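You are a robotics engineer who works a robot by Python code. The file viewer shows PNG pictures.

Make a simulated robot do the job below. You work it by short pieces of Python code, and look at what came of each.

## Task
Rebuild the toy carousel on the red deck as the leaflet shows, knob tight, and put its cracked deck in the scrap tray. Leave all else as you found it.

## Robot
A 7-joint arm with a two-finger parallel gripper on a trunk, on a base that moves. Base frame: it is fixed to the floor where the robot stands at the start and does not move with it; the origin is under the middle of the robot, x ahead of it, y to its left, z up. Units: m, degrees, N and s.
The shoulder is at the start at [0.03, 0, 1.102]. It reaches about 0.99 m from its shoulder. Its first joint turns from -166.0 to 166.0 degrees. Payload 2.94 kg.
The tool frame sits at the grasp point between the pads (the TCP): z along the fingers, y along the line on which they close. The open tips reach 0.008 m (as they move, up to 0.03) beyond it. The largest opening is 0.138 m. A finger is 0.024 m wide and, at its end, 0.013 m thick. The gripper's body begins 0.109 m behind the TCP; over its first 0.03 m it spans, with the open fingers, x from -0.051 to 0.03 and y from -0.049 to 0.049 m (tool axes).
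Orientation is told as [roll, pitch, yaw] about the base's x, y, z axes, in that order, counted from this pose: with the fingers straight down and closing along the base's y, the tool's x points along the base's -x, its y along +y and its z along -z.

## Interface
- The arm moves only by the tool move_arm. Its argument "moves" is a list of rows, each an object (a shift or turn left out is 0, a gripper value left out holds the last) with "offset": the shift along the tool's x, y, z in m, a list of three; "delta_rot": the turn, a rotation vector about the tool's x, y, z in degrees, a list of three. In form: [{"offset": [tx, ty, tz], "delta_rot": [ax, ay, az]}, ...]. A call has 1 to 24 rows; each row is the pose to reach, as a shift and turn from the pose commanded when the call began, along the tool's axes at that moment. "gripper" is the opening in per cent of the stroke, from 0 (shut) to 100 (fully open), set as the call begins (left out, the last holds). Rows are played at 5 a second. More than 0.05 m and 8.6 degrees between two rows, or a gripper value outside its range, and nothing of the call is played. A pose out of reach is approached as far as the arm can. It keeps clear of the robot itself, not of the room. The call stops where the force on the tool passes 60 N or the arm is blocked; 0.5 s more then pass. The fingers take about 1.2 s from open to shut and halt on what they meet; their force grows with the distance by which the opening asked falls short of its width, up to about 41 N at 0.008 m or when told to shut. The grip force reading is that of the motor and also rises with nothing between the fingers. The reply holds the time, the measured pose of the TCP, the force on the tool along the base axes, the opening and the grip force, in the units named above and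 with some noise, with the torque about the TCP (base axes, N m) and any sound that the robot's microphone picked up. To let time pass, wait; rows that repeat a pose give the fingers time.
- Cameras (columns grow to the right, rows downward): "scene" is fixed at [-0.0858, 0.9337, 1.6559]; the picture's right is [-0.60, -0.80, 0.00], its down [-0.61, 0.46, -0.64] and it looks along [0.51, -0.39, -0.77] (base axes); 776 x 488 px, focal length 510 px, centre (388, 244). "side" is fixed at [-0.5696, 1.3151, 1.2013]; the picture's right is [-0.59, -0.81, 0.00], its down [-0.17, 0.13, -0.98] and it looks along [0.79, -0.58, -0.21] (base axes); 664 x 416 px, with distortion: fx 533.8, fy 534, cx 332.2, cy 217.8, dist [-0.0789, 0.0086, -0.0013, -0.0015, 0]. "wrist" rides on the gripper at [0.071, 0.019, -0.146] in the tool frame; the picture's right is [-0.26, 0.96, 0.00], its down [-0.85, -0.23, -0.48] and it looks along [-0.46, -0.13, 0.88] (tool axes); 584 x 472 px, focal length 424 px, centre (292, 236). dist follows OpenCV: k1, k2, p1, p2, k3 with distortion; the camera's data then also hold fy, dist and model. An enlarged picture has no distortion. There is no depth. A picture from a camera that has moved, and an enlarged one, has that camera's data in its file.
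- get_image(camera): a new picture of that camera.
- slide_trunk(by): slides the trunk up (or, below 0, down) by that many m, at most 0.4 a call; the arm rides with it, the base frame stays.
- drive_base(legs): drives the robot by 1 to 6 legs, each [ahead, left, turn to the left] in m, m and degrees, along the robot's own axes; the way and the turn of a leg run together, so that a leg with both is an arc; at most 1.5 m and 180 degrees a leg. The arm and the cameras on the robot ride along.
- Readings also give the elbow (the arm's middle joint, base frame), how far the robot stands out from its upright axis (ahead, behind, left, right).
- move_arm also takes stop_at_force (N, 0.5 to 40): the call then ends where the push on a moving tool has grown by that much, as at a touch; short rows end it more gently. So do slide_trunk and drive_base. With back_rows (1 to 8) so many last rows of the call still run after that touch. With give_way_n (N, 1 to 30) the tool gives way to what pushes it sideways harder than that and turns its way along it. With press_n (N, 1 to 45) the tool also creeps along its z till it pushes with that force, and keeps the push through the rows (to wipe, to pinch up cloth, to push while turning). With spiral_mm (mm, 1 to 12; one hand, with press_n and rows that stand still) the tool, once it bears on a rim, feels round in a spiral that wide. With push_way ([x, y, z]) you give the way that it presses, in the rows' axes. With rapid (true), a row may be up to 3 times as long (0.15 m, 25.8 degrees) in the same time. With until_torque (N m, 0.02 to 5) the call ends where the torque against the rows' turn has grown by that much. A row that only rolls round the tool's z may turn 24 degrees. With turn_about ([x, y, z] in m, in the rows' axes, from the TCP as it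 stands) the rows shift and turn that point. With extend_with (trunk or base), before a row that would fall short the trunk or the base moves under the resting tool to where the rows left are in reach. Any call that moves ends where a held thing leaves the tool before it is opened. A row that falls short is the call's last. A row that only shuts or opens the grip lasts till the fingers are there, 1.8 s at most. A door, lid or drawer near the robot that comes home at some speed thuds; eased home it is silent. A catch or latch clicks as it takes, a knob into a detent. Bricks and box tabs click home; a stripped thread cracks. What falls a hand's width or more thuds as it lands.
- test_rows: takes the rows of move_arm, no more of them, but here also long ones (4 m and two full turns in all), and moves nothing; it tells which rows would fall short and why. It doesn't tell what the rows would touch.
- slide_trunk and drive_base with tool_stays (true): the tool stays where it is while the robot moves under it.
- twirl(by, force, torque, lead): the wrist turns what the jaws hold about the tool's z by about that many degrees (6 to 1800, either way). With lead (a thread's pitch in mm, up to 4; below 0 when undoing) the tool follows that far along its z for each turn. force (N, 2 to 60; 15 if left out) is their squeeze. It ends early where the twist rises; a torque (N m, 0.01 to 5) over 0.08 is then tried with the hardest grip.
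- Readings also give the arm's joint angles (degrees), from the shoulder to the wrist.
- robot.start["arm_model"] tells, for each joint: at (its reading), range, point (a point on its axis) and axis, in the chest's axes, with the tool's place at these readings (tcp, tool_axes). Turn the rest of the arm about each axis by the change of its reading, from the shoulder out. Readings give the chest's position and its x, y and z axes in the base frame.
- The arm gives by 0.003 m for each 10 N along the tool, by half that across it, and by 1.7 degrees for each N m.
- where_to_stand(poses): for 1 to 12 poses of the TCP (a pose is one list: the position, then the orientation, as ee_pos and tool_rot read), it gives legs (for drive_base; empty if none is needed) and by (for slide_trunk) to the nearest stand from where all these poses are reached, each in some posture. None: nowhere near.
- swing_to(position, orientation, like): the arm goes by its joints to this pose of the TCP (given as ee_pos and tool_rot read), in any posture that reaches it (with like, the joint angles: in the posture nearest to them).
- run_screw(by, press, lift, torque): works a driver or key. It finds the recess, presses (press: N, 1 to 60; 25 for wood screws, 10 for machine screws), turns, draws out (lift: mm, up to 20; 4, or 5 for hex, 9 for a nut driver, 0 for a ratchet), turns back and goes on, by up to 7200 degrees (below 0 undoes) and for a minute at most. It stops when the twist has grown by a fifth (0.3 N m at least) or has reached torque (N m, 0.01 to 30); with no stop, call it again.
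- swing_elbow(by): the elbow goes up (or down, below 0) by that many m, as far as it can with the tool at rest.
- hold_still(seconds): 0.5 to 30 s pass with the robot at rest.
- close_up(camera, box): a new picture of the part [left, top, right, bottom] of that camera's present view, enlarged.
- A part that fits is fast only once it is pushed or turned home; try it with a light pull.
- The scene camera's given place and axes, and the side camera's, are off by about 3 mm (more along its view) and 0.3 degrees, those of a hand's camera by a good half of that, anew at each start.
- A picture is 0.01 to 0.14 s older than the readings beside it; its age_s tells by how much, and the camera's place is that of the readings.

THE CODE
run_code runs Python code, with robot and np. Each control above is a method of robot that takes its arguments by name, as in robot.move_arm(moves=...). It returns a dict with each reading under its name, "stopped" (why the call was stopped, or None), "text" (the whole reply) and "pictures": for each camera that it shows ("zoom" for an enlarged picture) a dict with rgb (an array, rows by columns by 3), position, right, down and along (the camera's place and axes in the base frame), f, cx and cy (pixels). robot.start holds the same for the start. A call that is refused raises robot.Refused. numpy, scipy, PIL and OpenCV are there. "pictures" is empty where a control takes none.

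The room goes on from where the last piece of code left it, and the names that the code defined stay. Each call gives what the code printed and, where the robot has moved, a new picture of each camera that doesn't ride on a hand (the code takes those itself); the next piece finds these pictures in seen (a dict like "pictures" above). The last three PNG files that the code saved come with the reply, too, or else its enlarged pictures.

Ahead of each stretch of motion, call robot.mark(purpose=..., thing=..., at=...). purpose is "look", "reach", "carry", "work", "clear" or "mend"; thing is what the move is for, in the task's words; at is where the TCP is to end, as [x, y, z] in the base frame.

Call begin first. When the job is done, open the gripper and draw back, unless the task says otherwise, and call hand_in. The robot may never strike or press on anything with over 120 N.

Request:
begin()

```text
The code runs in /workdir/runs/start0.
time: 0.0
ee_pos: [0.469, 0.0424, 1.0694]
tool_rot: [0.0, 0.0, 0.0]
force: [0.2, -0.7, 0.0]
moment: [0.0, 0.01, 0.03]
grip_width: 0.1379
grip_force: 0.1
joint angles: [-9.5, 11.8, -4.6, 101.4, 1.0, 66.9, 4.7]
elbow: [0.1347, 0.0155, 1.4505]
trunk travel left (down, up): [-0.323, 0.131]
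robot x, y, heading: [0.0009, 0.0016, 0.1]
stands out: [0.521, 0.283, 0.301, 0.283]
chest position: [-0.0002, -0.0007, 1.1023]
chest axes: [[1.0, 0.0, 0.0], [0.0, 1.0, 0.0], [0.0, 0.0, 1.0]]
at 0 s; pictures: scene, side
```

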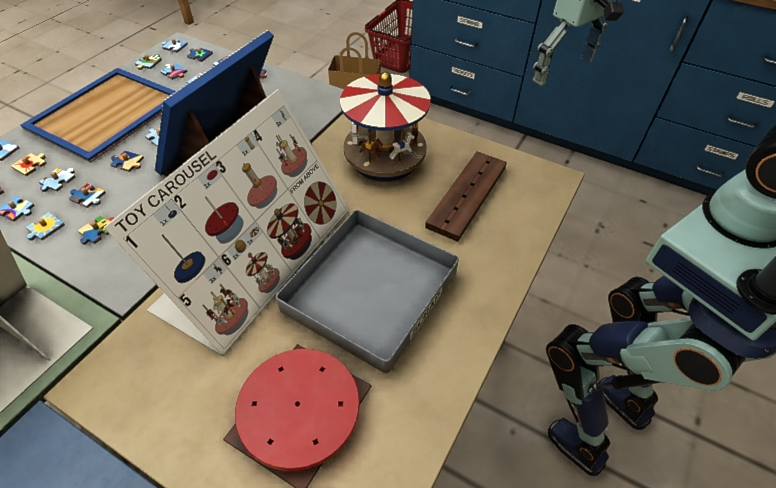

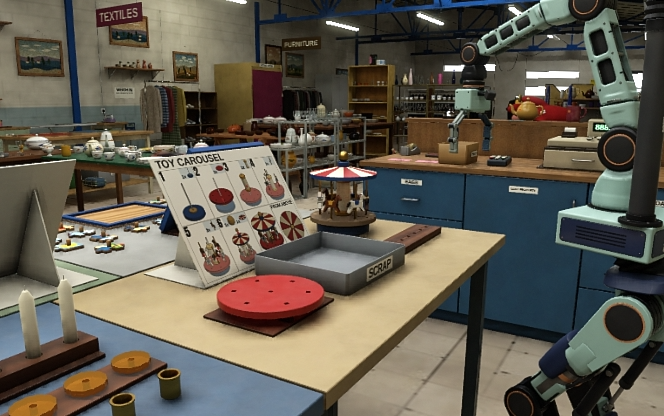

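```python
from PIL import Image
import cv2
print(robot.start.keys())
print(robot.start['arm_model'])
def save(p,name):
    Image.fromarray(np.asarray(p['rgb']).astype(np.uint8)).save(name)
def cu(cam,box,name=None):
    r=robot.close_up(camera=cam,box=box)
    p=r['pictures']['zoom']
    if name: save(p,name)
    return p
p1=cu('scene',[100,80,360,360],'a.png')
p2=cu('scene',[320,55,450,195],'b.png')
p3=cu('side',[290,140,400,245],'c.png')
print({k:v for k,v in p1.items() if k!='rgb'}, p1['rgb'].shape)
```

```text
dict_keys(['stopped', 'text', 'time', 'ee_pos', 'tool_rot', 'force', 'moment', 'grip_width', 'grip_force', 'joint angles', 'elbow', 'trunk travel left (down, up)', 'robot x, y, heading', 'stands out', 'chest position', 'chest axes', 'pictures', 'arm_model'])
{'at': [-9.54, 11.8, -4.58, 101.37, 1.0, 66.85, 4.69], 'range': [[-164.0, 164.0], [-84.0, 118.0], [-147.0, 147.0], [2.0, 147.0], [-164.0, 164.0], [-115.0, 115.0], [-172.0, 172.0]], 'point': [[0.03, 0.0, -0.14], [0.03, 0.0, 0.0], [0.0518, 0.0037, 0.1057], [0.136, 0.015, 0.3454], [0.252, 0.0251, 0.3329], [0.4701, 0.0429, 0.2393], [0.4701, 0.0429, 0.1693]], 'axis': [[0.0, 0.0, -1.0], [-0.1657, 0.9862, 0.0], [0.2017, 0.0339, 0.9789], [-0.0882, 0.996, -0.0163], [0.9165, 0.0747, -0.3929], [-0.0814, 0.9967, -0.0003], [0.0002, -0.0003, -1.0]], 'slides': [False, False, False, False, False, False, False], 'tcp': [0.4702, 0.0428, -0.0327], 'tool_axes': [[-1.0, 0.0003, -0.0002], [0.0003, 1.0, -0.0003], [0.0002, -0.0003, -1.0]]}
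{'position': array([-0.0858,  0.9337,  1.6559]), 'right': array([-0.6035, -0.7974,  0.    ]), 'down': array([-0.612 ,  0.4632, -0.641 ]), 'along': array([ 0.5111, -0.3868, -0.7676]), 'f': 888.4, 'cx': 663.4, 'cy': 285.8, 'age_s': 0.058} (488, 776, 3)
at 0 s; pictures: a.png, b.png, c.png
```

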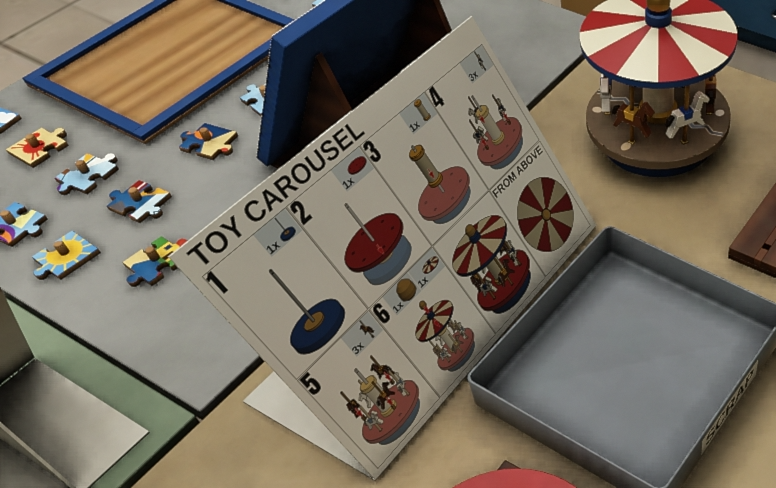

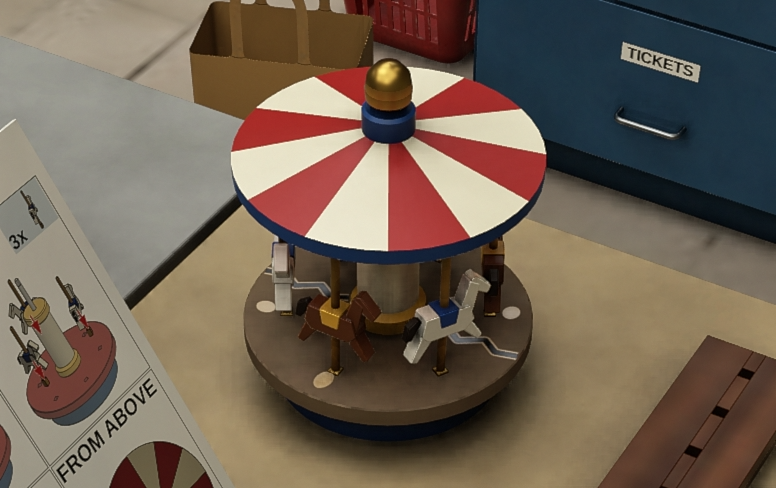

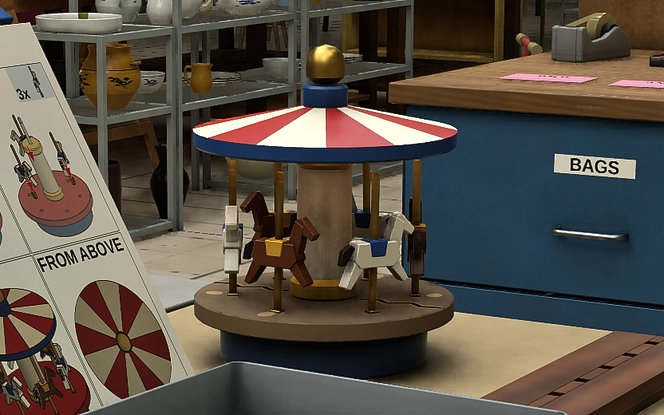

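```python
p1=cu('side',[145,140,315,290],'a.png')
p2=cu('scene',[190,195,320,345],'b.png')
p3=cu('scene',[225,100,345,240],'c.png')
```

```text
at 0 s; pictures: a.png, b.png, c.png
```

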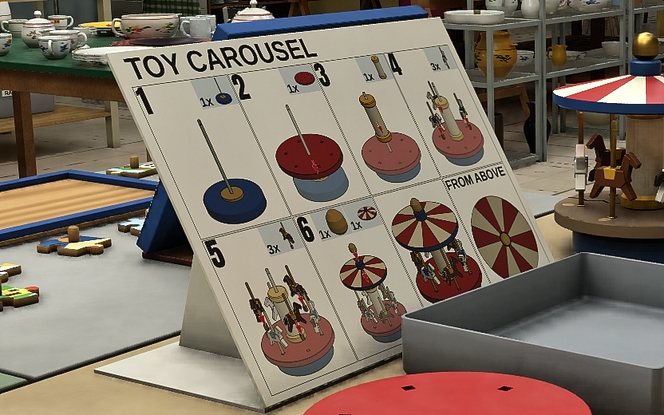

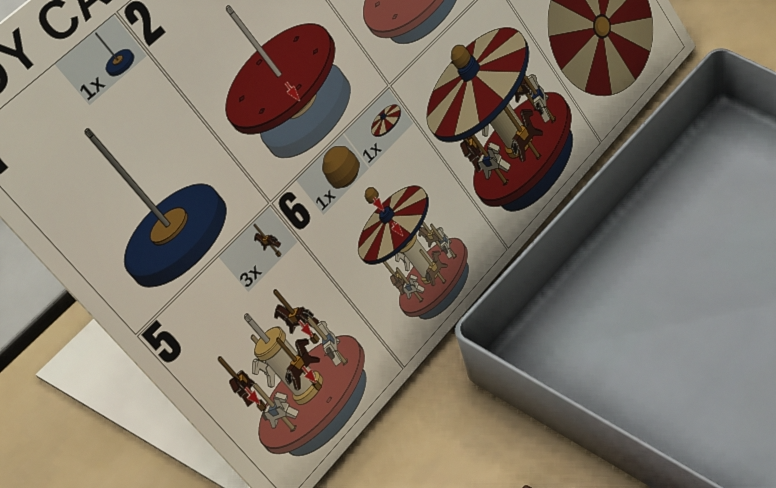

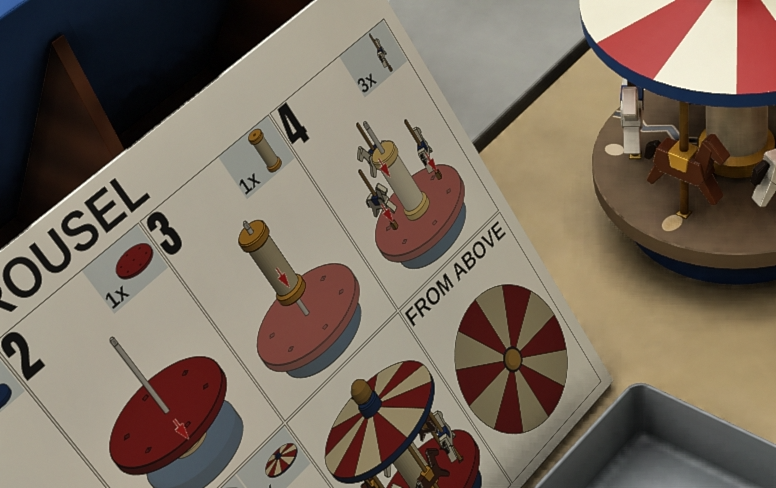

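```python
p1=cu('scene',[195,275,260,345],'a.png')
p2=cu('scene',[255,190,325,270],'b.png')
p3=cu('scene',[260,115,325,185],'c.png')
```

```text
at 0 s; pictures: a.png, b.png, c.png
```

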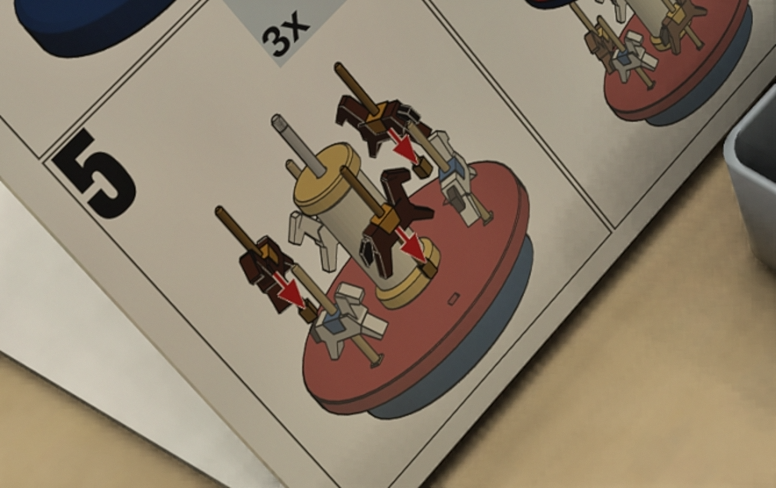

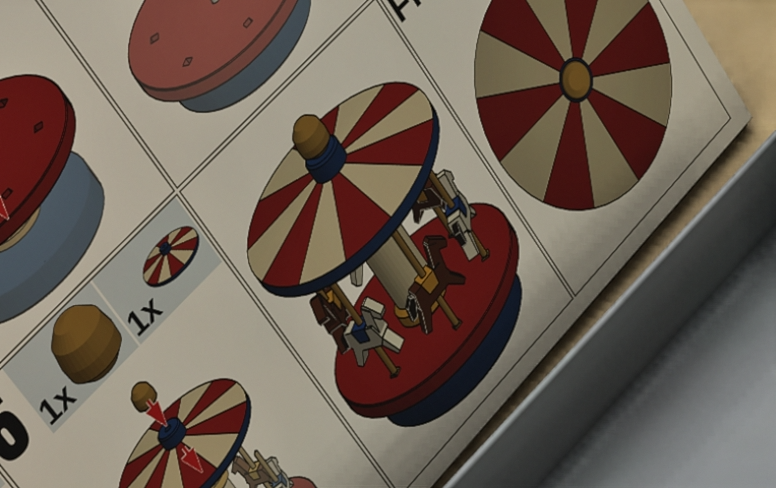

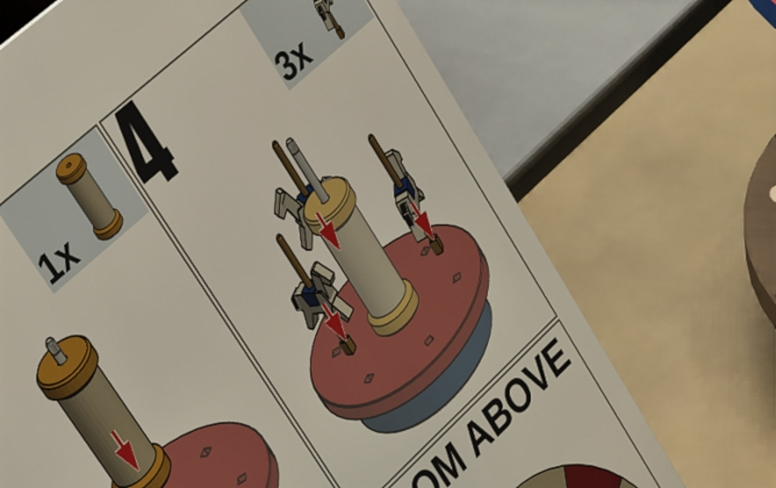

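```python
p1=cu('scene',[215,335,385,488],'a.png')
p2=cu('scene',[410,140,520,250],'b.png')
p3=cu('side',[195,260,345,345],'c.png')
```

```text
at 0 s; pictures: a.png, b.png, c.png
```

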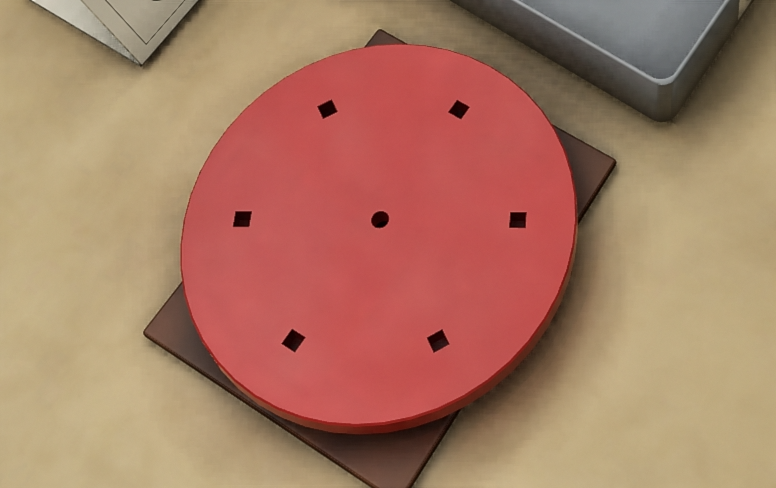

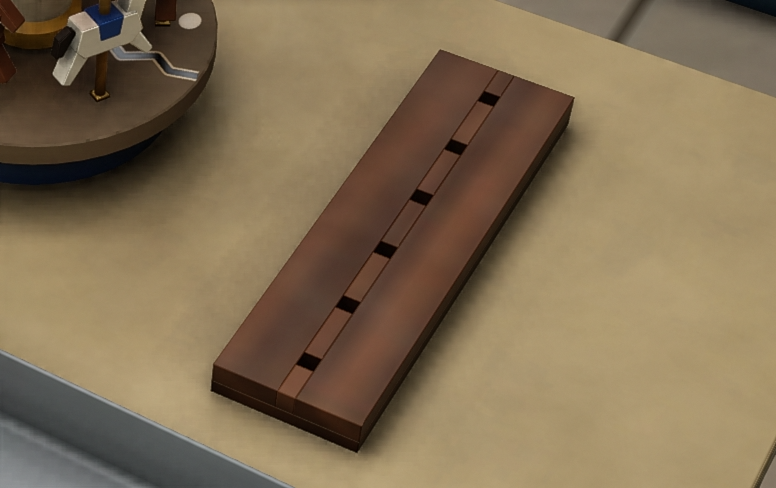

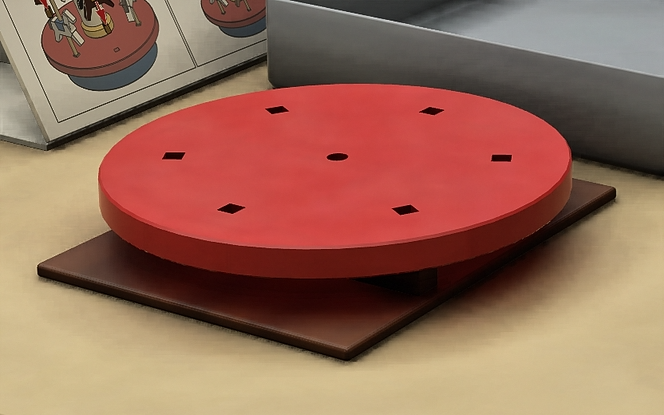

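```python
def ray(p,u,v):
    d=p['along']+p['right']*(u-p['cx'])/p['f']+p['down']*(v-p['cy'])/p.get('fy',p['f'])
    return np.array(p['position'],float), d/np.linalg.norm(d)
def tri(*obs):
    A=np.zeros((3,3));b=np.zeros(3);R=[]
    for p,u,v in obs:
        o,d=ray(p,u,v);M=np.eye(3)-np.outer(d,d);A+=M;b+=M@o;R.append((o,M))
    X=np.linalg.solve(A,b)
    return X,[round(float(np.linalg.norm(M@(X-o)))*1000,1) for o,M in R]
def onz(p,u,v,z):
    o,d=ray(p,u,v);return o+d*(z-o[2])/d[2]
def proj(p,X):
    d=np.asarray(X,float)-p['position']
    z=d@p['along']
    return np.stack([p['cx']+p['f']*(d@p['right'])/z,p['cy']+p.get('fy',p['f'])*(d@p['down'])/z],-1)
np.set_printoptions(precision=4,suppress=True,linewidth=150)
S_red,S_strip,D_red=p1,p2,p3
a=[(380,219),(327,108),(458,109),(517,219),(437,340),(293,340),(242,218)]
b=[(337,156),(277,110),(432,111),(501,157),(404,209),(231,208),(173,156)]
for x,y in zip(a,b): print(tri((S_red,*x),(D_red,*y)))
print('stand',tri((S_red,144,332),(D_red,38,266)),tri((S_red,616,161),(D_red,616,187)))
S_car=cu('scene',[320,55,450,195]);D_car=cu('side',[290,140,400,245])
print('knob',tri((S_car,388,80),(D_car,325,62)))
print('brown foot',tri((S_car,335,371),(D_car,277,310)))
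print('white foot',tri((S_car,441,371),(D_car,372,311)))
D_strip=cu('side',[375,215,450,260],'a.png')
S_tray=cu('scene',[265,200,470,380],'b.png')
D_tray=cu('side',[245,220,415,305],'c.png')
```

```text
(array([0.2668, 0.8487, 0.8523]), [2.3, 2.3])
(array([0.3373, 0.8397, 0.8516]), [2.4, 2.4])
(array([0.2944, 0.784 , 0.8516]), [2.6, 2.6])
(array([0.2245, 0.7928, 0.8522]), [2.5, 2.5])
(array([0.1974, 0.8577, 0.8523]), [2.4, 2.4])
(array([0.2396, 0.9134, 0.8524]), [2.5, 2.5])
(array([0.3101, 0.9046, 0.8517]), [2.3, 2.3])
stand (array([0.3017, 0.9711, 0.8208]), [2.4, 2.4]) (array([0.2311, 0.7267, 0.8215]), [2.4, 2.4])
knob (array([0.6964, 0.3483, 1.0431]), [1.2, 1.2])
brown foot (array([0.6652, 0.4166, 0.8658]), [1.7, 1.7])
white foot (array([0.6232, 0.3595, 0.865 ]), [1.5, 1.5])
at 0 s; pictures: a.png, b.png, c.png
```

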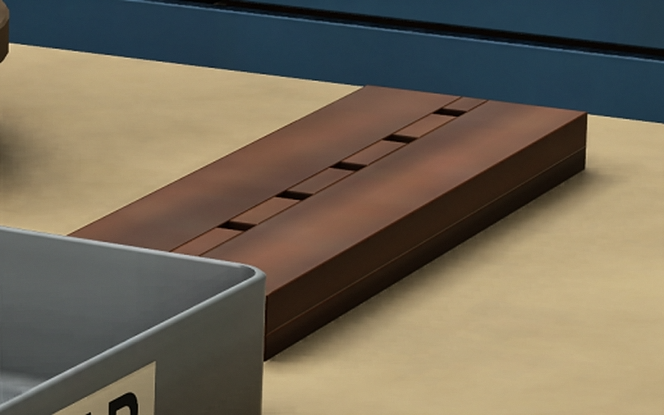

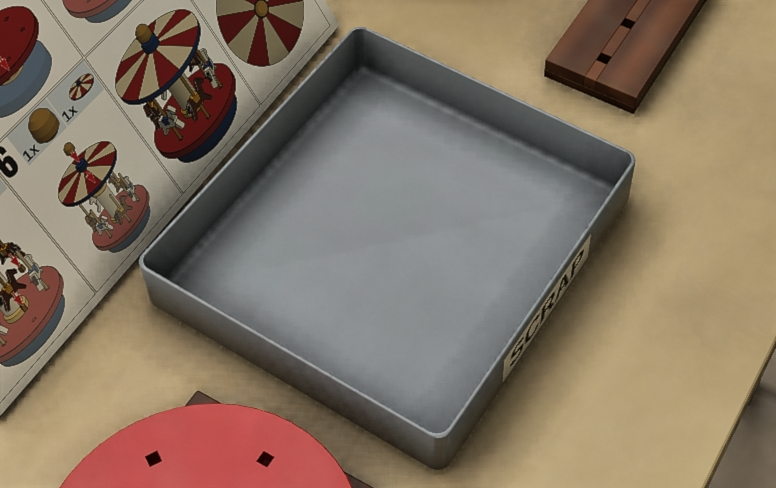

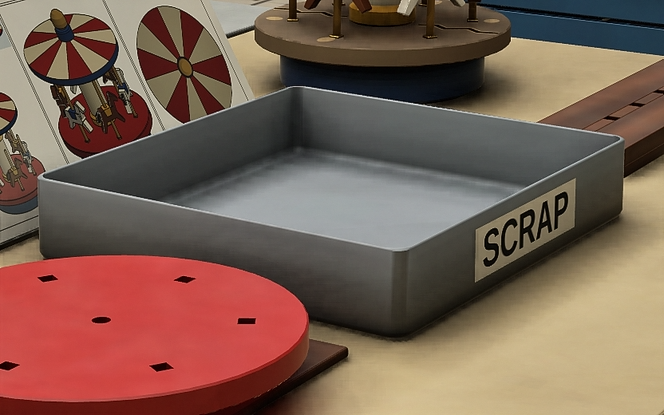

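```python
for x,y in [((359,27),(294,87)),((634,157),(623,137)),((440,436),(402,250)),((140,261),(38,177))]:
    print('tray',tri((S_tray,*x),(D_tray,*y)))
print('strip corner',tri((S_strip,574,97),(D_strip,587,113)),tri((S_strip,570,124),(D_strip,585,168)))
sh=[(489,98),(455,147),(421,198),(385,249),(347,304),(309,361)]
dh=[(450,112),(401,138),(349,166),(294,195),(237,226)]
for x,y in zip(sh,dh): print('hole',tri((S_strip,*x),(D_strip,*y)))
S0=robot.start['pictures']['scene'];D0=robot.start['pictures']['side']
def ortho(p,z,x0,x1,y0,y1,res):
    xs=np.arange(x1,x0,-res);ys=np.arange(y1,y0,-res)
    X,Y=np.meshgrid(xs,ys,indexing='ij')
    P=np.stack([X,Y,np.full_like(X,z)],-1)
    uv=proj(p,P).astype(np.float32)
    return cv2.remap(np.asarray(p['rgb']).astype(np.uint8),uv[...,0],uv[...,1],cv2.INTER_CUBIC)
im=ortho(S0,0.817,-0.2,1.1,-0.2,1.3,0.0015)
for x in np.arange(-0.2,1.11,0.1):
    r=int((1.1-x)/0.0015);cv2.line(im,(0,r),(im.shape[1],r),(255,255,0),1);cv2.putText(im,'%.1f'%x,(0,r-2),0,0.45,(255,255,255),1)
for y in np.arange(-0.2,1.31,0.1):
    c=int((1.3-y)/0.0015);cv2.line(im,(c,0),(c,im.shape[0]),(255,255,0),1);cv2.putText(im,'%.1f'%y,(c+2,12),0,0.45,(255,255,255),1)
Image.fromarray(im).save('a.png')
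w=robot.get_image(camera='wrist')['pictures']['wrist'];save(w,'b.png')
print({k:v for k,v in w.items() if k!='rgb'})
```

```text
tray (array([0.5574, 0.5297, 0.8636]), [0.9, 0.9])
tray (array([0.3273, 0.4444, 0.8649]), [2.1, 2.1])
tray (array([0.2345, 0.6904, 0.8649]), [2.9, 2.9])
tray (array([0.4646, 0.7763, 0.8646]), [2.0, 2.0])
strip corner (array([0.4943, 0.13  , 0.8328]), [1.6, 1.6]) (array([0.4935, 0.1299, 0.8136]), [1.1, 1.1])
hole (array([0.5214, 0.1683, 0.8333]), [1.6, 1.6])
hole (array([0.5033, 0.2108, 0.8338]), [2.0, 2.0])
hole (array([0.4853, 0.2527, 0.834 ]), [1.9, 1.9])
hole (array([0.4689, 0.2933, 0.8338]), [1.9, 1.9])
hole (array([0.4513, 0.335 , 0.8338]), [2.1, 2.1])
{'position': array([0.3987, 0.062 , 1.215 ]), 'right': array([ 0.2631,  0.9648, -0.0001]), 'down': array([ 0.8487, -0.2315,  0.4756]), 'along': array([ 0.4588, -0.1253, -0.8796]), 'f': 424.0, 'cx': 292.0, 'cy': 236.0, 'age_s': 0.031}
at 0 s; pictures: a.png, b.png
```

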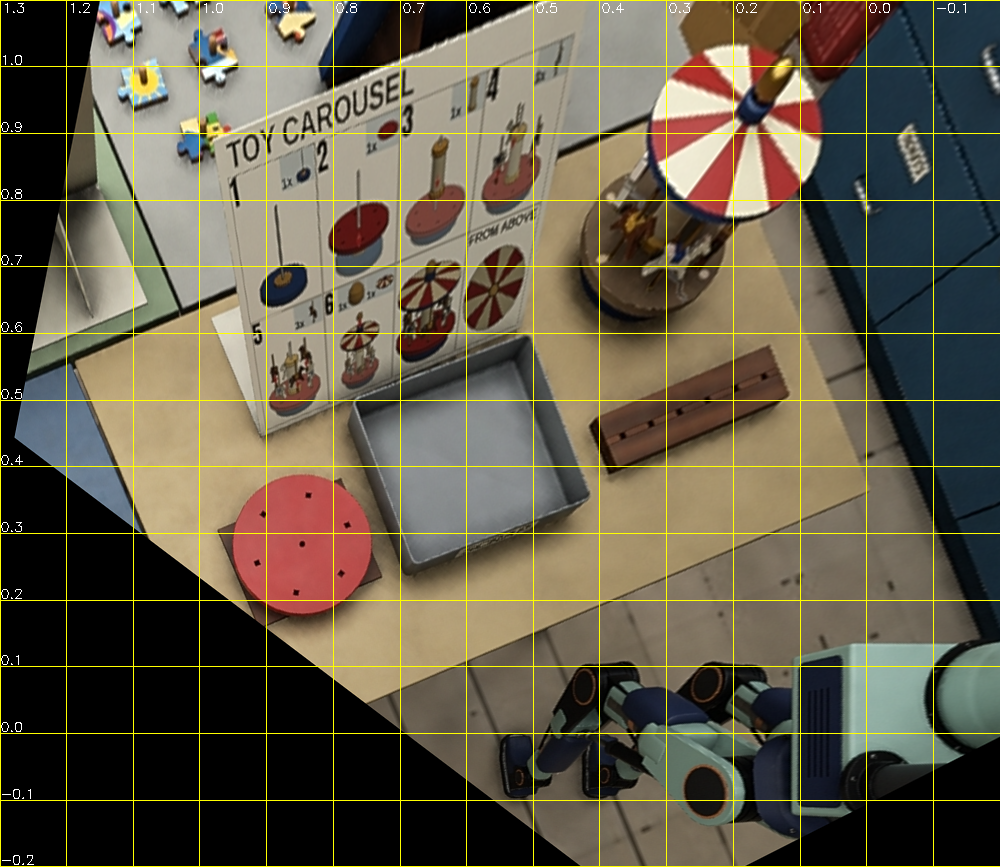

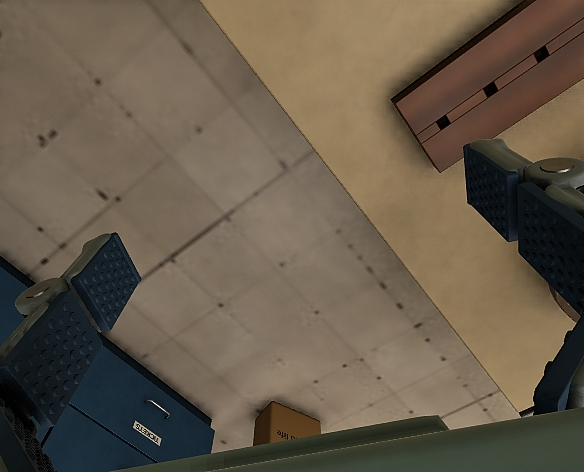

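```python
G1=cu('side',[420,20,540,165],'a.png')
G2=cu('scene',[515,0,645,95],'b.png')
G3=cu('side',[440,150,664,416],'c.png')
print({k:v for k,v in G1.items() if k!='rgb'})
tcp=np.array(robot.start['ee_pos'])
for dz in [0,0.109,0.139,0.2,0.272]:
    print(dz,proj(G1,tcp+[0,0,dz]),proj(G1,tcp+[0,0.05,dz]),proj(G1,tcp+[0.05,0,dz]))
```

```text
{'position': array([-0.5696,  1.3151,  1.2013]), 'right': array([-0.5909, -0.8067,  0.    ]), 'down': array([-0.1722,  0.1261, -0.977 ]), 'along': array([ 0.7882, -0.5773, -0.2134]), 'f': 1483.5, 'cx': -86.6, 'cy': 561.9, 'age_s': 0.082}
0 [300.7871 364.4741] [269.4501 366.828 ] [264.328  361.3941]
0.109 [306.5698 260.142 ] [274.8653 260.5625] [269.4373 259.5907]
0.139 [308.1918 230.8778] [276.3848 230.7455] [270.8697 231.0492]
0.2 [311.5315 170.6231] [279.5141 169.3379] [273.8182 172.3005]
0.272 [315.5468  98.1779] [283.2778  95.4803] [277.3615 101.6986]
at 0 s; pictures: a.png, b.png, c.png
```

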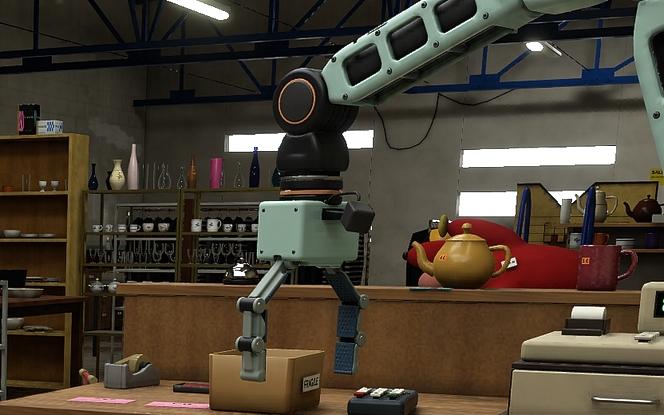

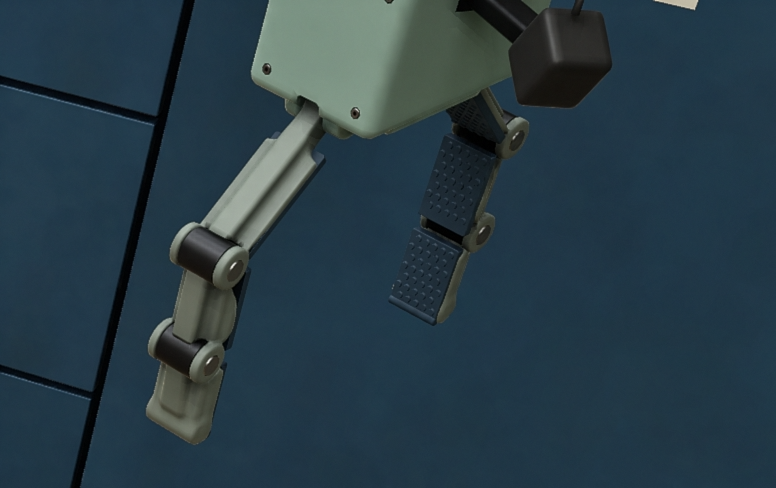

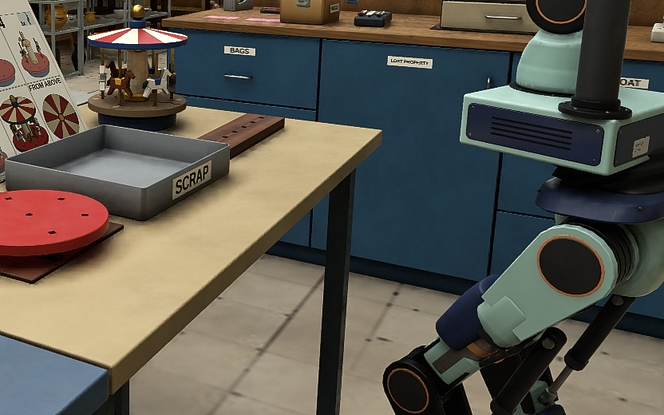

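```python
B1=cu('scene',[530,130,776,488],'a.png')
K1=cu('side',[305,145,385,195],'b.png')
K2=cu('side',[303,185,383,240],'c.png')
```

```text
at 0 s; pictures: a.png, b.png, c.png
```

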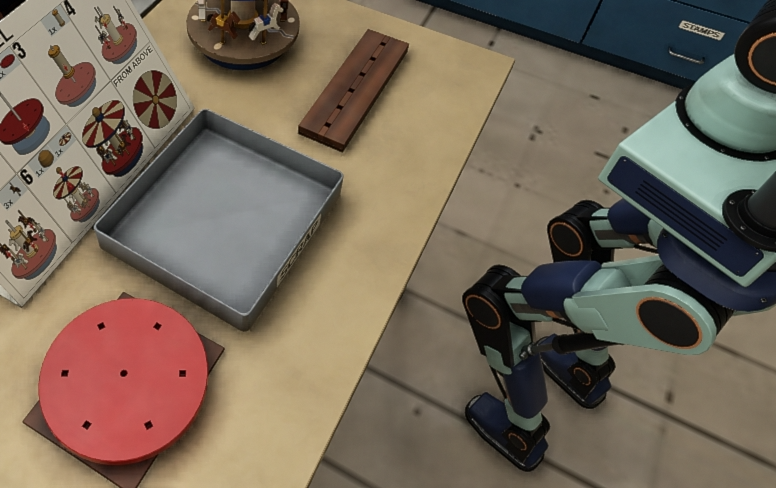

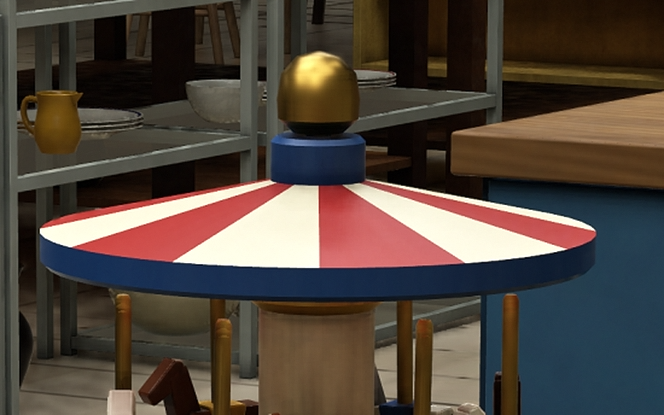

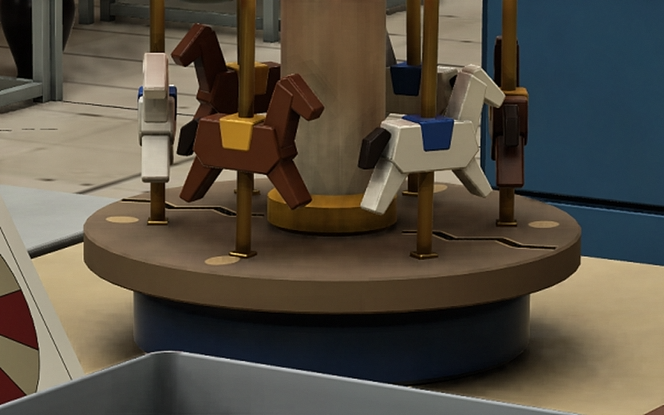

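```python
C=np.array([0.6964,0.3483])
def onaxisplane(p,u,v,C=C):
    o,d=ray(p,u,v); n=np.array([C[0]-o[0],C[1]-o[1],0]);n/=np.linalg.norm(n)
    t=((np.array([*C,0])-o)@n)/(d@n);X=o+t*d
    s=np.array([n[1],-n[0],0])
    return round(float((X[:2]-C)@s[:2]),4),round(float(X[2]),4)
for nm,u,v in [('knob top',319,51),('knob l',278,100),('knob r',359,100),('knob low l',279,118),('knob bot l',292,132),('knob bot r',346,132),('hub tl',272,142),('hub tr',366,142),('hub bl',272,178),('can l top',40,232),('can r top',596,235),('can l bot',41,265),('can r bot',595,267),('col l',258,330),('col r',375,330),('pole l',123,294),('pole r',511,295),('pl',116,330),('pl',131,330)]:
    print(nm,onaxisplane(K1,u,v))
for nm,u,v in [('deck l top',84,232),('deck r top',581,232),('deck l bot',84,258),('deck r bot',580,260),('base l',134,335),('base r',530,338),('collar l',268,198),('collar r',398,198),('collar lb',268,222),('foot l',158,222),('foot r',506,224),('horse head',158,54)]:
    print(nm,onaxisplane(K2,u,v))
print('plate corner',tri((B1,600,178),(G3,461,143)),tri((B1,612,152),(G3,466,95)))
print('table corner',tri((B1,514,59),(G3,381,131)))
print('knee',tri((B1,482,311),(G3,407,394)))
print('hip',tri((B1,668,322),(G3,574,267)))
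for uv in [(514,59),(405,290),(308,488)]: print(onz(B1,*uv,0.814))
```

```text
knob top (0.0018, 1.0566)
knob l (-0.0129, 1.039)
knob r (0.0163, 1.039)
knob low l (-0.0125, 1.0325)
knob bot l (-0.0078, 1.0275)
knob bot r (0.0116, 1.0275)
hub tl (-0.015, 1.0238)
hub tr (0.0189, 1.0239)
hub bl (-0.015, 1.0108)
can l top (-0.099, 0.991)
can r top (0.1022, 0.9904)
can l bot (-0.0988, 0.979)
can r bot (0.1021, 0.9788)
col l (-0.0199, 0.9554)
col r (0.0226, 0.9555)
pole l (-0.069, 0.9684)
pole r (0.0718, 0.9685)
pl (-0.0716, 0.9552)
pl (-0.0662, 0.9552)
deck l top (-0.0992, 0.8593)
deck r top (0.1017, 0.8602)
deck l bot (-0.0993, 0.8486)
deck r bot (0.1015, 0.8486)
base l (-0.0792, 0.8166)
base r (0.0818, 0.8161)
collar l (-0.0247, 0.8737)
collar r (0.0278, 0.8739)
collar lb (-0.0247, 0.8638)
foot l (-0.0692, 0.8636)
foot r (0.0714, 0.8634)
horse head (-0.0688, 0.9324)
plate corner (array([0.0972, 0.16  , 0.8715]), [1.1, 1.1]) (array([0.0908, 0.182 , 0.951 ]), [7.6, 7.6])
table corner (array([ 0.3672, -0.0117,  0.81  ]), [1.5, 1.5])
knee (array([0.1447, 0.177 , 0.4115]), [2.4, 2.4])
hip (array([-0.0907,  0.1663,  0.7289]), [4.8, 4.8])
[ 0.366  -0.0058  0.814 ]
[0.1553 0.4822 0.814 ]
[0.0437 0.7496 0.814 ]
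at 0 s; pictures: none, as the robot has not moved
```

```python
from scipy.spatial.transform import Rotation as Rot
from scipy.optimize import least_squares
AM=robot.start['arm_model']
R0=np.diag([-1.,1,-1])
def rpy2R(r): return Rot.from_euler('xyz',r,degrees=True).as_matrix()@R0
def R2rpy(R): return Rot.from_matrix(R@R0).as_euler('xyz',degrees=True)
_ax=[np.array(a)/np.linalg.norm(a) for a in AM['axis']];_pt=[np.array(p) for p in AM['point']]
def fk(q,full=False):
    R=np.eye(3);t=np.zeros(3);P=[]
    for i in range(7):
        P.append(R@_pt[i]+t)
        Ri=Rot.from_rotvec(_ax[i]*np.radians(q[i]-AM['at'][i])).as_matrix()
        t=t+R@(_pt[i]-Ri@_pt[i]);R=R@Ri
    p=R@np.array(AM['tcp'])+t;Rt=R@np.array(AM['tool_axes']).T
    return (p,Rt,P) if full else (p,Rt)
lo,hi=np.array(AM['range']).T
def Rz(d): return Rot.from_euler('z',d,degrees=True).as_matrix()
def ik(p,R,stand,q0,w=2e-5):
    x,y,h,z=stand
    pl=Rz(-h)@(np.array(p)-[x,y,z]);Rl=Rz(-h)@R
    q0=np.clip(np.array(q0,float),lo+.1,hi-.1)
    def f(q):
        a,B=fk(q)
        return np.r_[a-pl,0.3*Rot.from_matrix(B@Rl.T).as_rotvec(),w*(q-q0)]
    s=least_squares(f,q0,bounds=(lo,hi))
    return s.x,np.linalg.norm(s.fun[:6])
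e=onz(B1,308,488,0.812)-onz(B1,514,59,0.812);TH=np.degrees(np.arctan2(e[1],e[0]))-90;print('table angle',TH)
def T2B(a,b,z=0): return Rz(TH)@np.array([a,b,z])
def B2T(p): return Rz(-TH)@np.array(p)
def down(yaw): return rpy2R([0,0,yaw])
def side(az,tilt,yup=True):
    z=np.array([np.cos(np.radians(az))*np.cos(np.radians(tilt)),np.sin(np.radians(az))*np.cos(np.radians(tilt)),-np.sin(np.radians(tilt))])
    up=np.array([0,0,1.]);y=up-z*(z@up);y/=np.linalg.norm(y)
    if not yup:y=-y
    return np.stack([np.cross(y,z),y,z],1)
C=np.array([0.6955,0.347]);RD=np.array([0.267,0.8487])
for nm,p in [('car',[*C,0]),('red',[*RD,0]),('corner',onz(B1,514,59,0.812)),('tray',[0.5574,0.5297,0]),('tray',[0.3273,0.4444,0]),('tray',[0.2345,0.6904,0]),('tray',[0.4646,0.7763,0]),('h',[0.5214,0.1683,0]),('h',[0.4513,0.335,0]),('strip',[0.4943,0.13,0]),('stand',[0.3017,0.9711,0]),('stand',[0.2311,0.7267,0])]: print(nm,B2T(p))
r=robot.get_image(camera='wrist');print(r.keys(),r['text'])
Cc=np.r_[C,0];Rr=np.r_[RD,0]
def dirv(az): return np.array([np.cos(np.radians(az)),np.sin(np.radians(az)),0])
poses={'knob':(Cc+[0,0,1.06],down(TH)),'colup':(Cc+[0,0,1.185],down(TH)),'farhorse':(Cc+dirv(TH)*0.07+[0,0,1.10],down(TH)),
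 'park':(T2B(0.41,0.2,0.87),down(TH)),
 'deck60':(Cc-dirv(TH+60)*0.112+[0,0,0.856],side(TH+60,4)),'deck60up':(Cc-dirv(TH+60)*0.112+[0,0,1.07],side(TH+60,0)),
 'tray':(T2B(0.49,0.42,0.89),side(TH+10,20)),'red':(Rr-dirv(TH)*0.112+[0,0,0.845],side(TH,12))}
print(robot.where_to_stand(poses=[[*map(float,p),*map(float,R2rpy(R))] for p,R in poses.values()])['text'])
for a,b,h,z in [(0.14,0.1,TH,1.13),(0.15,0.12,TH,1.10),(0.14,0.1,0,1.13)]:
    st=(*T2B(a,b)[:2],h,z);q=np.array(AM['at']);print(st)
    for k,(p,R) in poses.items():
        q,er=ik(p,R,st,q);print(k,q.round(0),round(er,4))
```

```text
table angle 23.10516053227562
car [0.7759 0.0462 0.    ]
red [0.5786 0.6758 0.    ]
corner [ 0.3344 -0.1515  0.812 ]
tray [0.7206 0.2685 0.    ]
tray [0.4754 0.2803 0.    ]
tray [0.4866 0.543  0.    ]
tray [0.732  0.5317 0.    ]
h [ 0.5456 -0.0498  0.    ]
h [0.5466 0.131  0.    ]
strip [ 0.5057 -0.0744  0.    ]
stand [0.6586 0.7748 0.    ]
stand [0.4977 0.5777 0.    ]
dict_keys(['stopped', 'text', 'taken', 'pictures']) taken
legs: None
by: None
(np.float64(0.08952806572949035), np.float64(0.1469174102914153), np.float64(23.10516053227562), 1.13)
knob [ 3. 41. -5. 63.  3. 76. -7.] 0.0
colup [ 3. 42. -5. 40.  3. 98. -6.] 0.0
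farhorse [  4.  65.  -4.  11.   4. 103.  -5.] 0.005
park [-24.  16.  -2. 147.   1.  18.  21.] 0.0053
deck60 [ 63.  86.  34.  70.  45.  74. -50.] 0.0
deck60up [ 70.  63.  43.  85.  52.  75. -40.] 0.0
tray [  13.  118.   66.  140.  -17. -115.    3.] 0.0444
red [ -50.  118.   93.   67.   -9. -115.   15.] 0.0153
(np.float64(0.09087752805907547), np.float64(0.16923733303816849), np.float64(23.10516053227562), 1.1)
knob [ 4. 38. -5. 62.  3. 80. -9.] 0.0
colup [  5.  42.  -5.  34.   3. 103.  -8.] 0.0
farhorse [  6.  62.  -4.  11.   4. 106.  -7.] 0.0075
park [-19.   9.   0. 147.  -0.  26.  19.] 0.0151
deck60 [ 65.  82.  32.  72.  46.  77. -49.] 0.0
deck60up [ 71.  60.  41.  84.  53.  79. -37.] 0.0
tray [  18.  118.   66.  147.  -18. -115.   -1.] 0.0541
red [ -47.  118.   95.   72.  -12. -115.   11.] 0.0447
(np.float64(0.08952806572949035), np.float64(0.1469174102914153), 0, 1.13)
knob [-18.  41.   2.  63.  -1.  77.  -3.] 0.0
colup [-19.  42.   2.  39.  -1.  98.  -4.] 0.0
farhorse [-19.  65.   1.  11.  -1. 103.  -3.] 0.0061
park [-47.  16.   1. 147.  -1.  17.  26.] 0.0001
deck60 [ 42.  87.  38.  72.  41.  71. -49.] 0.0
deck60up [ 49.  65.  48.  87.  48.  71. -38.] 0.0
tray [ -12.  118.   67.  138.  -16. -115.    4.] 0.044
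red [ -75.  118.   94.   65.  -10. -115.   15.] 0.0051
at 0 s; pictures: scene, side
```

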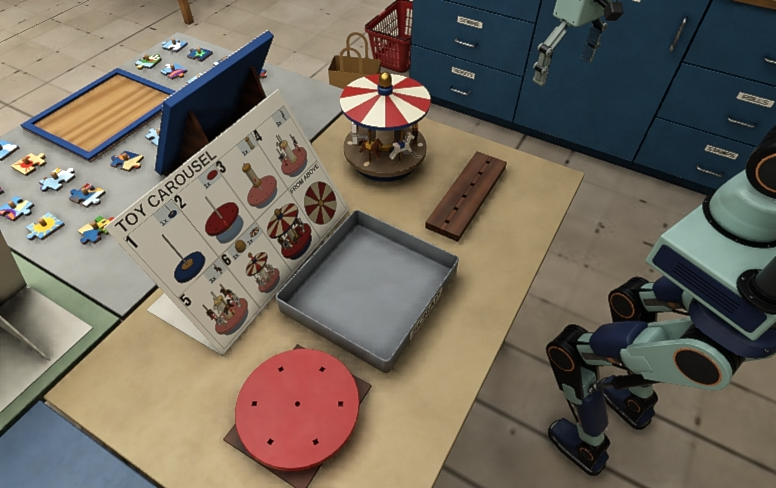

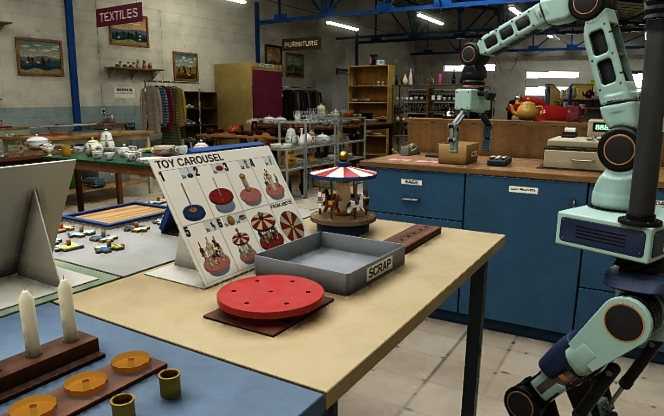

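```python
TH=22.0
print('corner',B2T(onz(B1,514,59,0.812)),B2T(onz(B1,308,488,0.812)))
print('leg foot?',B2T(onz(B1,404,293,0)))
for uv in [(355,180),(328,200)]:
    o,d=ray(G3,*uv);o=B2T(o);d=B2T(d)
    print([ (o+d*(a-o[0])/d[0]).round(3) for a in (0.35,0.37,0.39,0.41)])
print('car',B2T(Cc),'red',B2T(Rr))
poses={'knob':(Cc+[0,0,1.06],down(TH)),'colup':(Cc+[0,0,1.185],down(TH)),'farhorse':(Cc+dirv(-8)*0.07+[0,0,1.09],down(TH)),
 'park':(T2B(0.40,-0.04,0.87),down(TH)),'park2':(T2B(0.40,0.22,0.87),down(TH)),'rack':(T2B(0.546,0.1,0.94),down(TH)),
 'deck60':(Cc-dirv(TH+60)*0.112+[0,0,0.856],side(TH+60,4)),'deck60up':(Cc-dirv(TH+60)*0.112+[0,0,1.07],side(TH+60,0))}
for a,b,h,z in [(0.15,0.14,TH,1.2),(0.14,0.12,TH,1.2)]:
    st=(*T2B(a,b)[:2],h,z);q=np.array(AM['at']);print(st)
    for k,(p,R) in poses.items():
        q,er=ik(p,R,st,q);print(k,q.round(0),round(er,4))
    print(robot.where_to_stand(poses=[[*map(float,p),*map(float,R2rpy(R))] for k,(p,R) in poses.items() if k not in('park2',)])['text'])
print(robot.where_to_stand(poses=[[*map(float,p),*map(float,R2rpy(R))] for k,(p,R) in poses.items() if k in('knob','colup','farhorse')])['text'])
ps={'tray':(T2B(0.49,0.42,0.89),side(TH,20)),'tray2':(T2B(0.51,0.42,0.85),side(TH,50)),'red':(Rr-dirv(TH)*0.112+[0,0,0.845],side(TH,12)),'redpre':(Rr-dirv(TH)*0.17+[0,0,0.855],side(TH,12))}
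print(robot.where_to_stand(poses=[[*map(float,p),*map(float,R2rpy(R))] for k,(p,R) in ps.items()])['text'])
```

```text
corner [ 0.3373 -0.145   0.812 ] [0.3214 0.6781 0.812 ]
leg foot? [ 0.376  -0.0935  0.    ]
[array([ 0.35 , -0.036,  0.737]), array([ 0.37 , -0.112,  0.712]), array([ 0.39 , -0.188,  0.688]), array([ 0.41 , -0.265,  0.664])]
[array([0.35 , 0.131, 0.746]), array([0.37 , 0.063, 0.722]), array([ 0.39 , -0.004,  0.699]), array([ 0.41 , -0.072,  0.675])]
car [0.7748 0.0612 0.    ] red [0.5655 0.6869 0.    ]
(np.float64(0.08663265510679043), np.float64(0.18599672865173705), 22.0, 1.2)
knob [ 5. 42. -4. 72.  3. 66. -9.] 0.0
colup [ 5. 38. -5. 59.  3. 84. -9.] 0.0
farhorse [  8.  55.  -4.  44.   3.  82. -11.] 0.0
park [ 41.  32.   2. 143. -10.   5. -30.] 0.0
park2 [-20.  32.  -0. 147.   2.   4.  18.] 0.0196
rack [  5.  25.  -1. 129.   1.  26.  -7.] 0.0
deck60 [ 62.  97.  33.  55.  40.  80. -49.] 0.0
deck60up [ 70.  72.  40.  79.  47.  77. -42.] 0.0
legs: [[0.825, -0.15, 0.0]]
by: 0.1
(np.float64(0.08485294842944081), np.float64(0.16370698562624217), 22.0, 1.2)
knob [ 3. 43. -4. 70.  3. 67. -7.] 0.0
colup [ 3. 40. -4. 56.  3. 85. -7.] 0.0
farhorse [ 7. 57. -4. 40.  3. 84. -9.] 0.0
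park [ 36.  32.   1. 144.  -9.   5. -26.] 0.0
park2 [-24.  31.  -1. 147.  10.   3.  13.] 0.0075
rack [ -2.  26.  -6. 127.   6.  27.  -8.] 0.0
deck60 [ 59.  95.  29.  58.  46.  79. -52.] 0.0
deck60up [ 67.  70.  37.  81.  52.  77. -45.] 0.0
legs: [[0.825, -0.15, 0.0]]
by: 0.1
legs: [[0.675, -0.15, 0.0]]
by: 0.1
legs: [[-0.075, 0.15, 0.0]]
by: -0.1
at 0 s; pictures: scene, side
```

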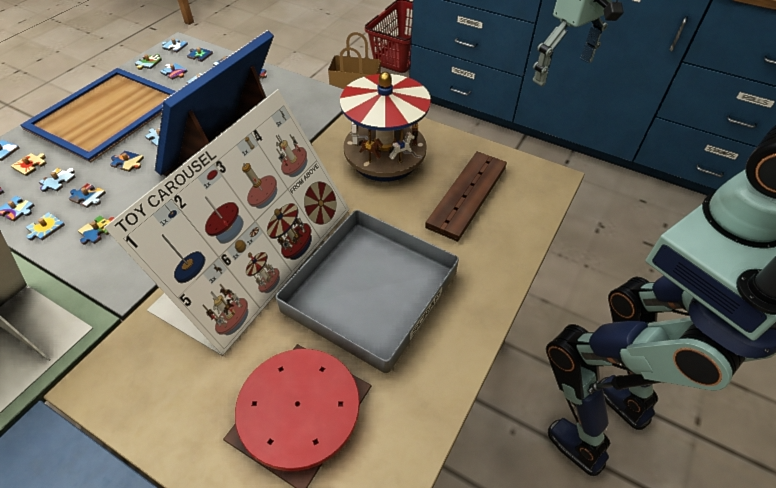

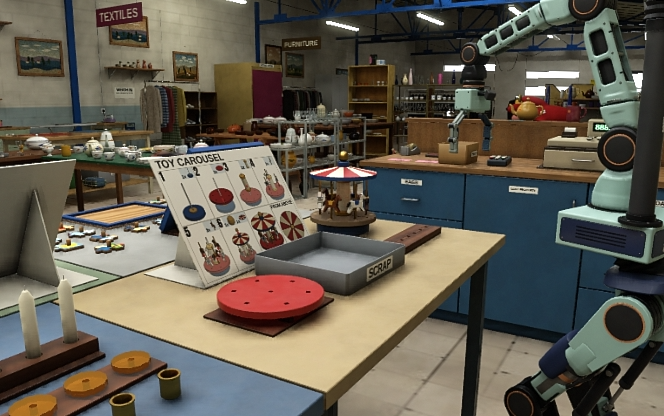

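```python
def wts(ps):
    r=robot.where_to_stand(poses=[[*map(float,p),*map(float,R2rpy(R))] for p,R in ps])
    L=r.get('legs')
    return r['text'].replace('\n',' '), (B2T([L[0][0],L[0][1],0]).round(3) if L else None)
for b in (0.3,0.5):
  for a in (0.62,0.66,0.70,0.74,0.78,0.82,0.86):
    print(a,b,wts([(T2B(a,b,0.9),down(TH))]))
print('knob',wts([poses['knob']]))
print('counter',[B2T(onz(S0,*uv,0.0)).round(3) for uv in [(412,88),(560,146),(700,192)]])
print('counter top',[B2T(tri((S0,*s),(D0,*d))[0]) for s,d in [((470,23),(411,182))]])
```

```text
0.62 0.3 ('legs: [[0.0, 0.15, 0.0]] by: 0.0', array([0.056, 0.139, 0.   ]))
0.66 0.3 ('legs: [[0.075, 0.15, 0.0]] by: 0.0', array([0.126, 0.111, 0.   ]))
0.7 0.3 ('legs: [[0.075, 0.225, 0.0]] by: 0.0', array([0.154, 0.181, 0.   ]))
0.74 0.3 ('legs: [[0.075, 0.225, 0.0]] by: 0.0', array([0.154, 0.181, 0.   ]))
0.78 0.3 ('legs: [[0.075, 0.3, 0.0], [0.0, 0.0, 15.0]] by: 0.0', array([0.182, 0.25 , 0.   ]))
0.82 0.3 ('legs: [[0.075, 0.3, 0.0], [0.0, 0.0, 15.0]] by: 0.0', array([0.182, 0.25 , 0.   ]))
0.86 0.3 ('legs: [[0.3, 0.375, 0.0], [0.0, 0.0, 60.0]] by: -0.3', array([0.419, 0.235, 0.   ]))
0.62 0.5 ('legs: [[0.075, 0.225, 0.0]] by: 0.0', array([0.154, 0.181, 0.   ]))
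0.66 0.5 ('legs: [[0.0, 0.3, 0.0]] by: 0.0', array([0.112, 0.278, 0.   ]))
0.7 0.5 ('legs: [[0.0, 0.375, 0.0]] by: 0.0', array([0.14 , 0.348, 0.   ]))
0.74 0.5 ('legs: [[0.0, 0.45, 0.0], [0.0, 0.0, 15.0]] by: 0.0', array([0.169, 0.417, 0.   ]))
0.78 0.5 ('legs: [[0.0, 0.45, 0.0], [0.0, 0.0, 15.0]] by: 0.0', array([0.169, 0.417, 0.   ]))
0.82 0.5 ('legs: [[0.15, 0.525, 0.0], [0.0, 0.0, 15.0]] by: -0.3', array([0.336, 0.431, 0.   ]))
0.86 0.5 ('legs: [[0.225, 0.525, 0.0], [0.0, 0.0, 60.0]] by: -0.3', array([0.405, 0.402, 0.   ]))
knob ('legs: [[0.075, 0.225, 0.0]] by: 0.1', array([0.154, 0.181, 0.   ]))
counter [array([ 1.456, -1.351,  0.   ]), array([ 0.566, -1.286,  0.   ]), array([-0.098, -1.299,  0.   ])]
counter top [array([ 0.836 , -0.5652,  0.8787])]
at 0 s; pictures: scene, side
```

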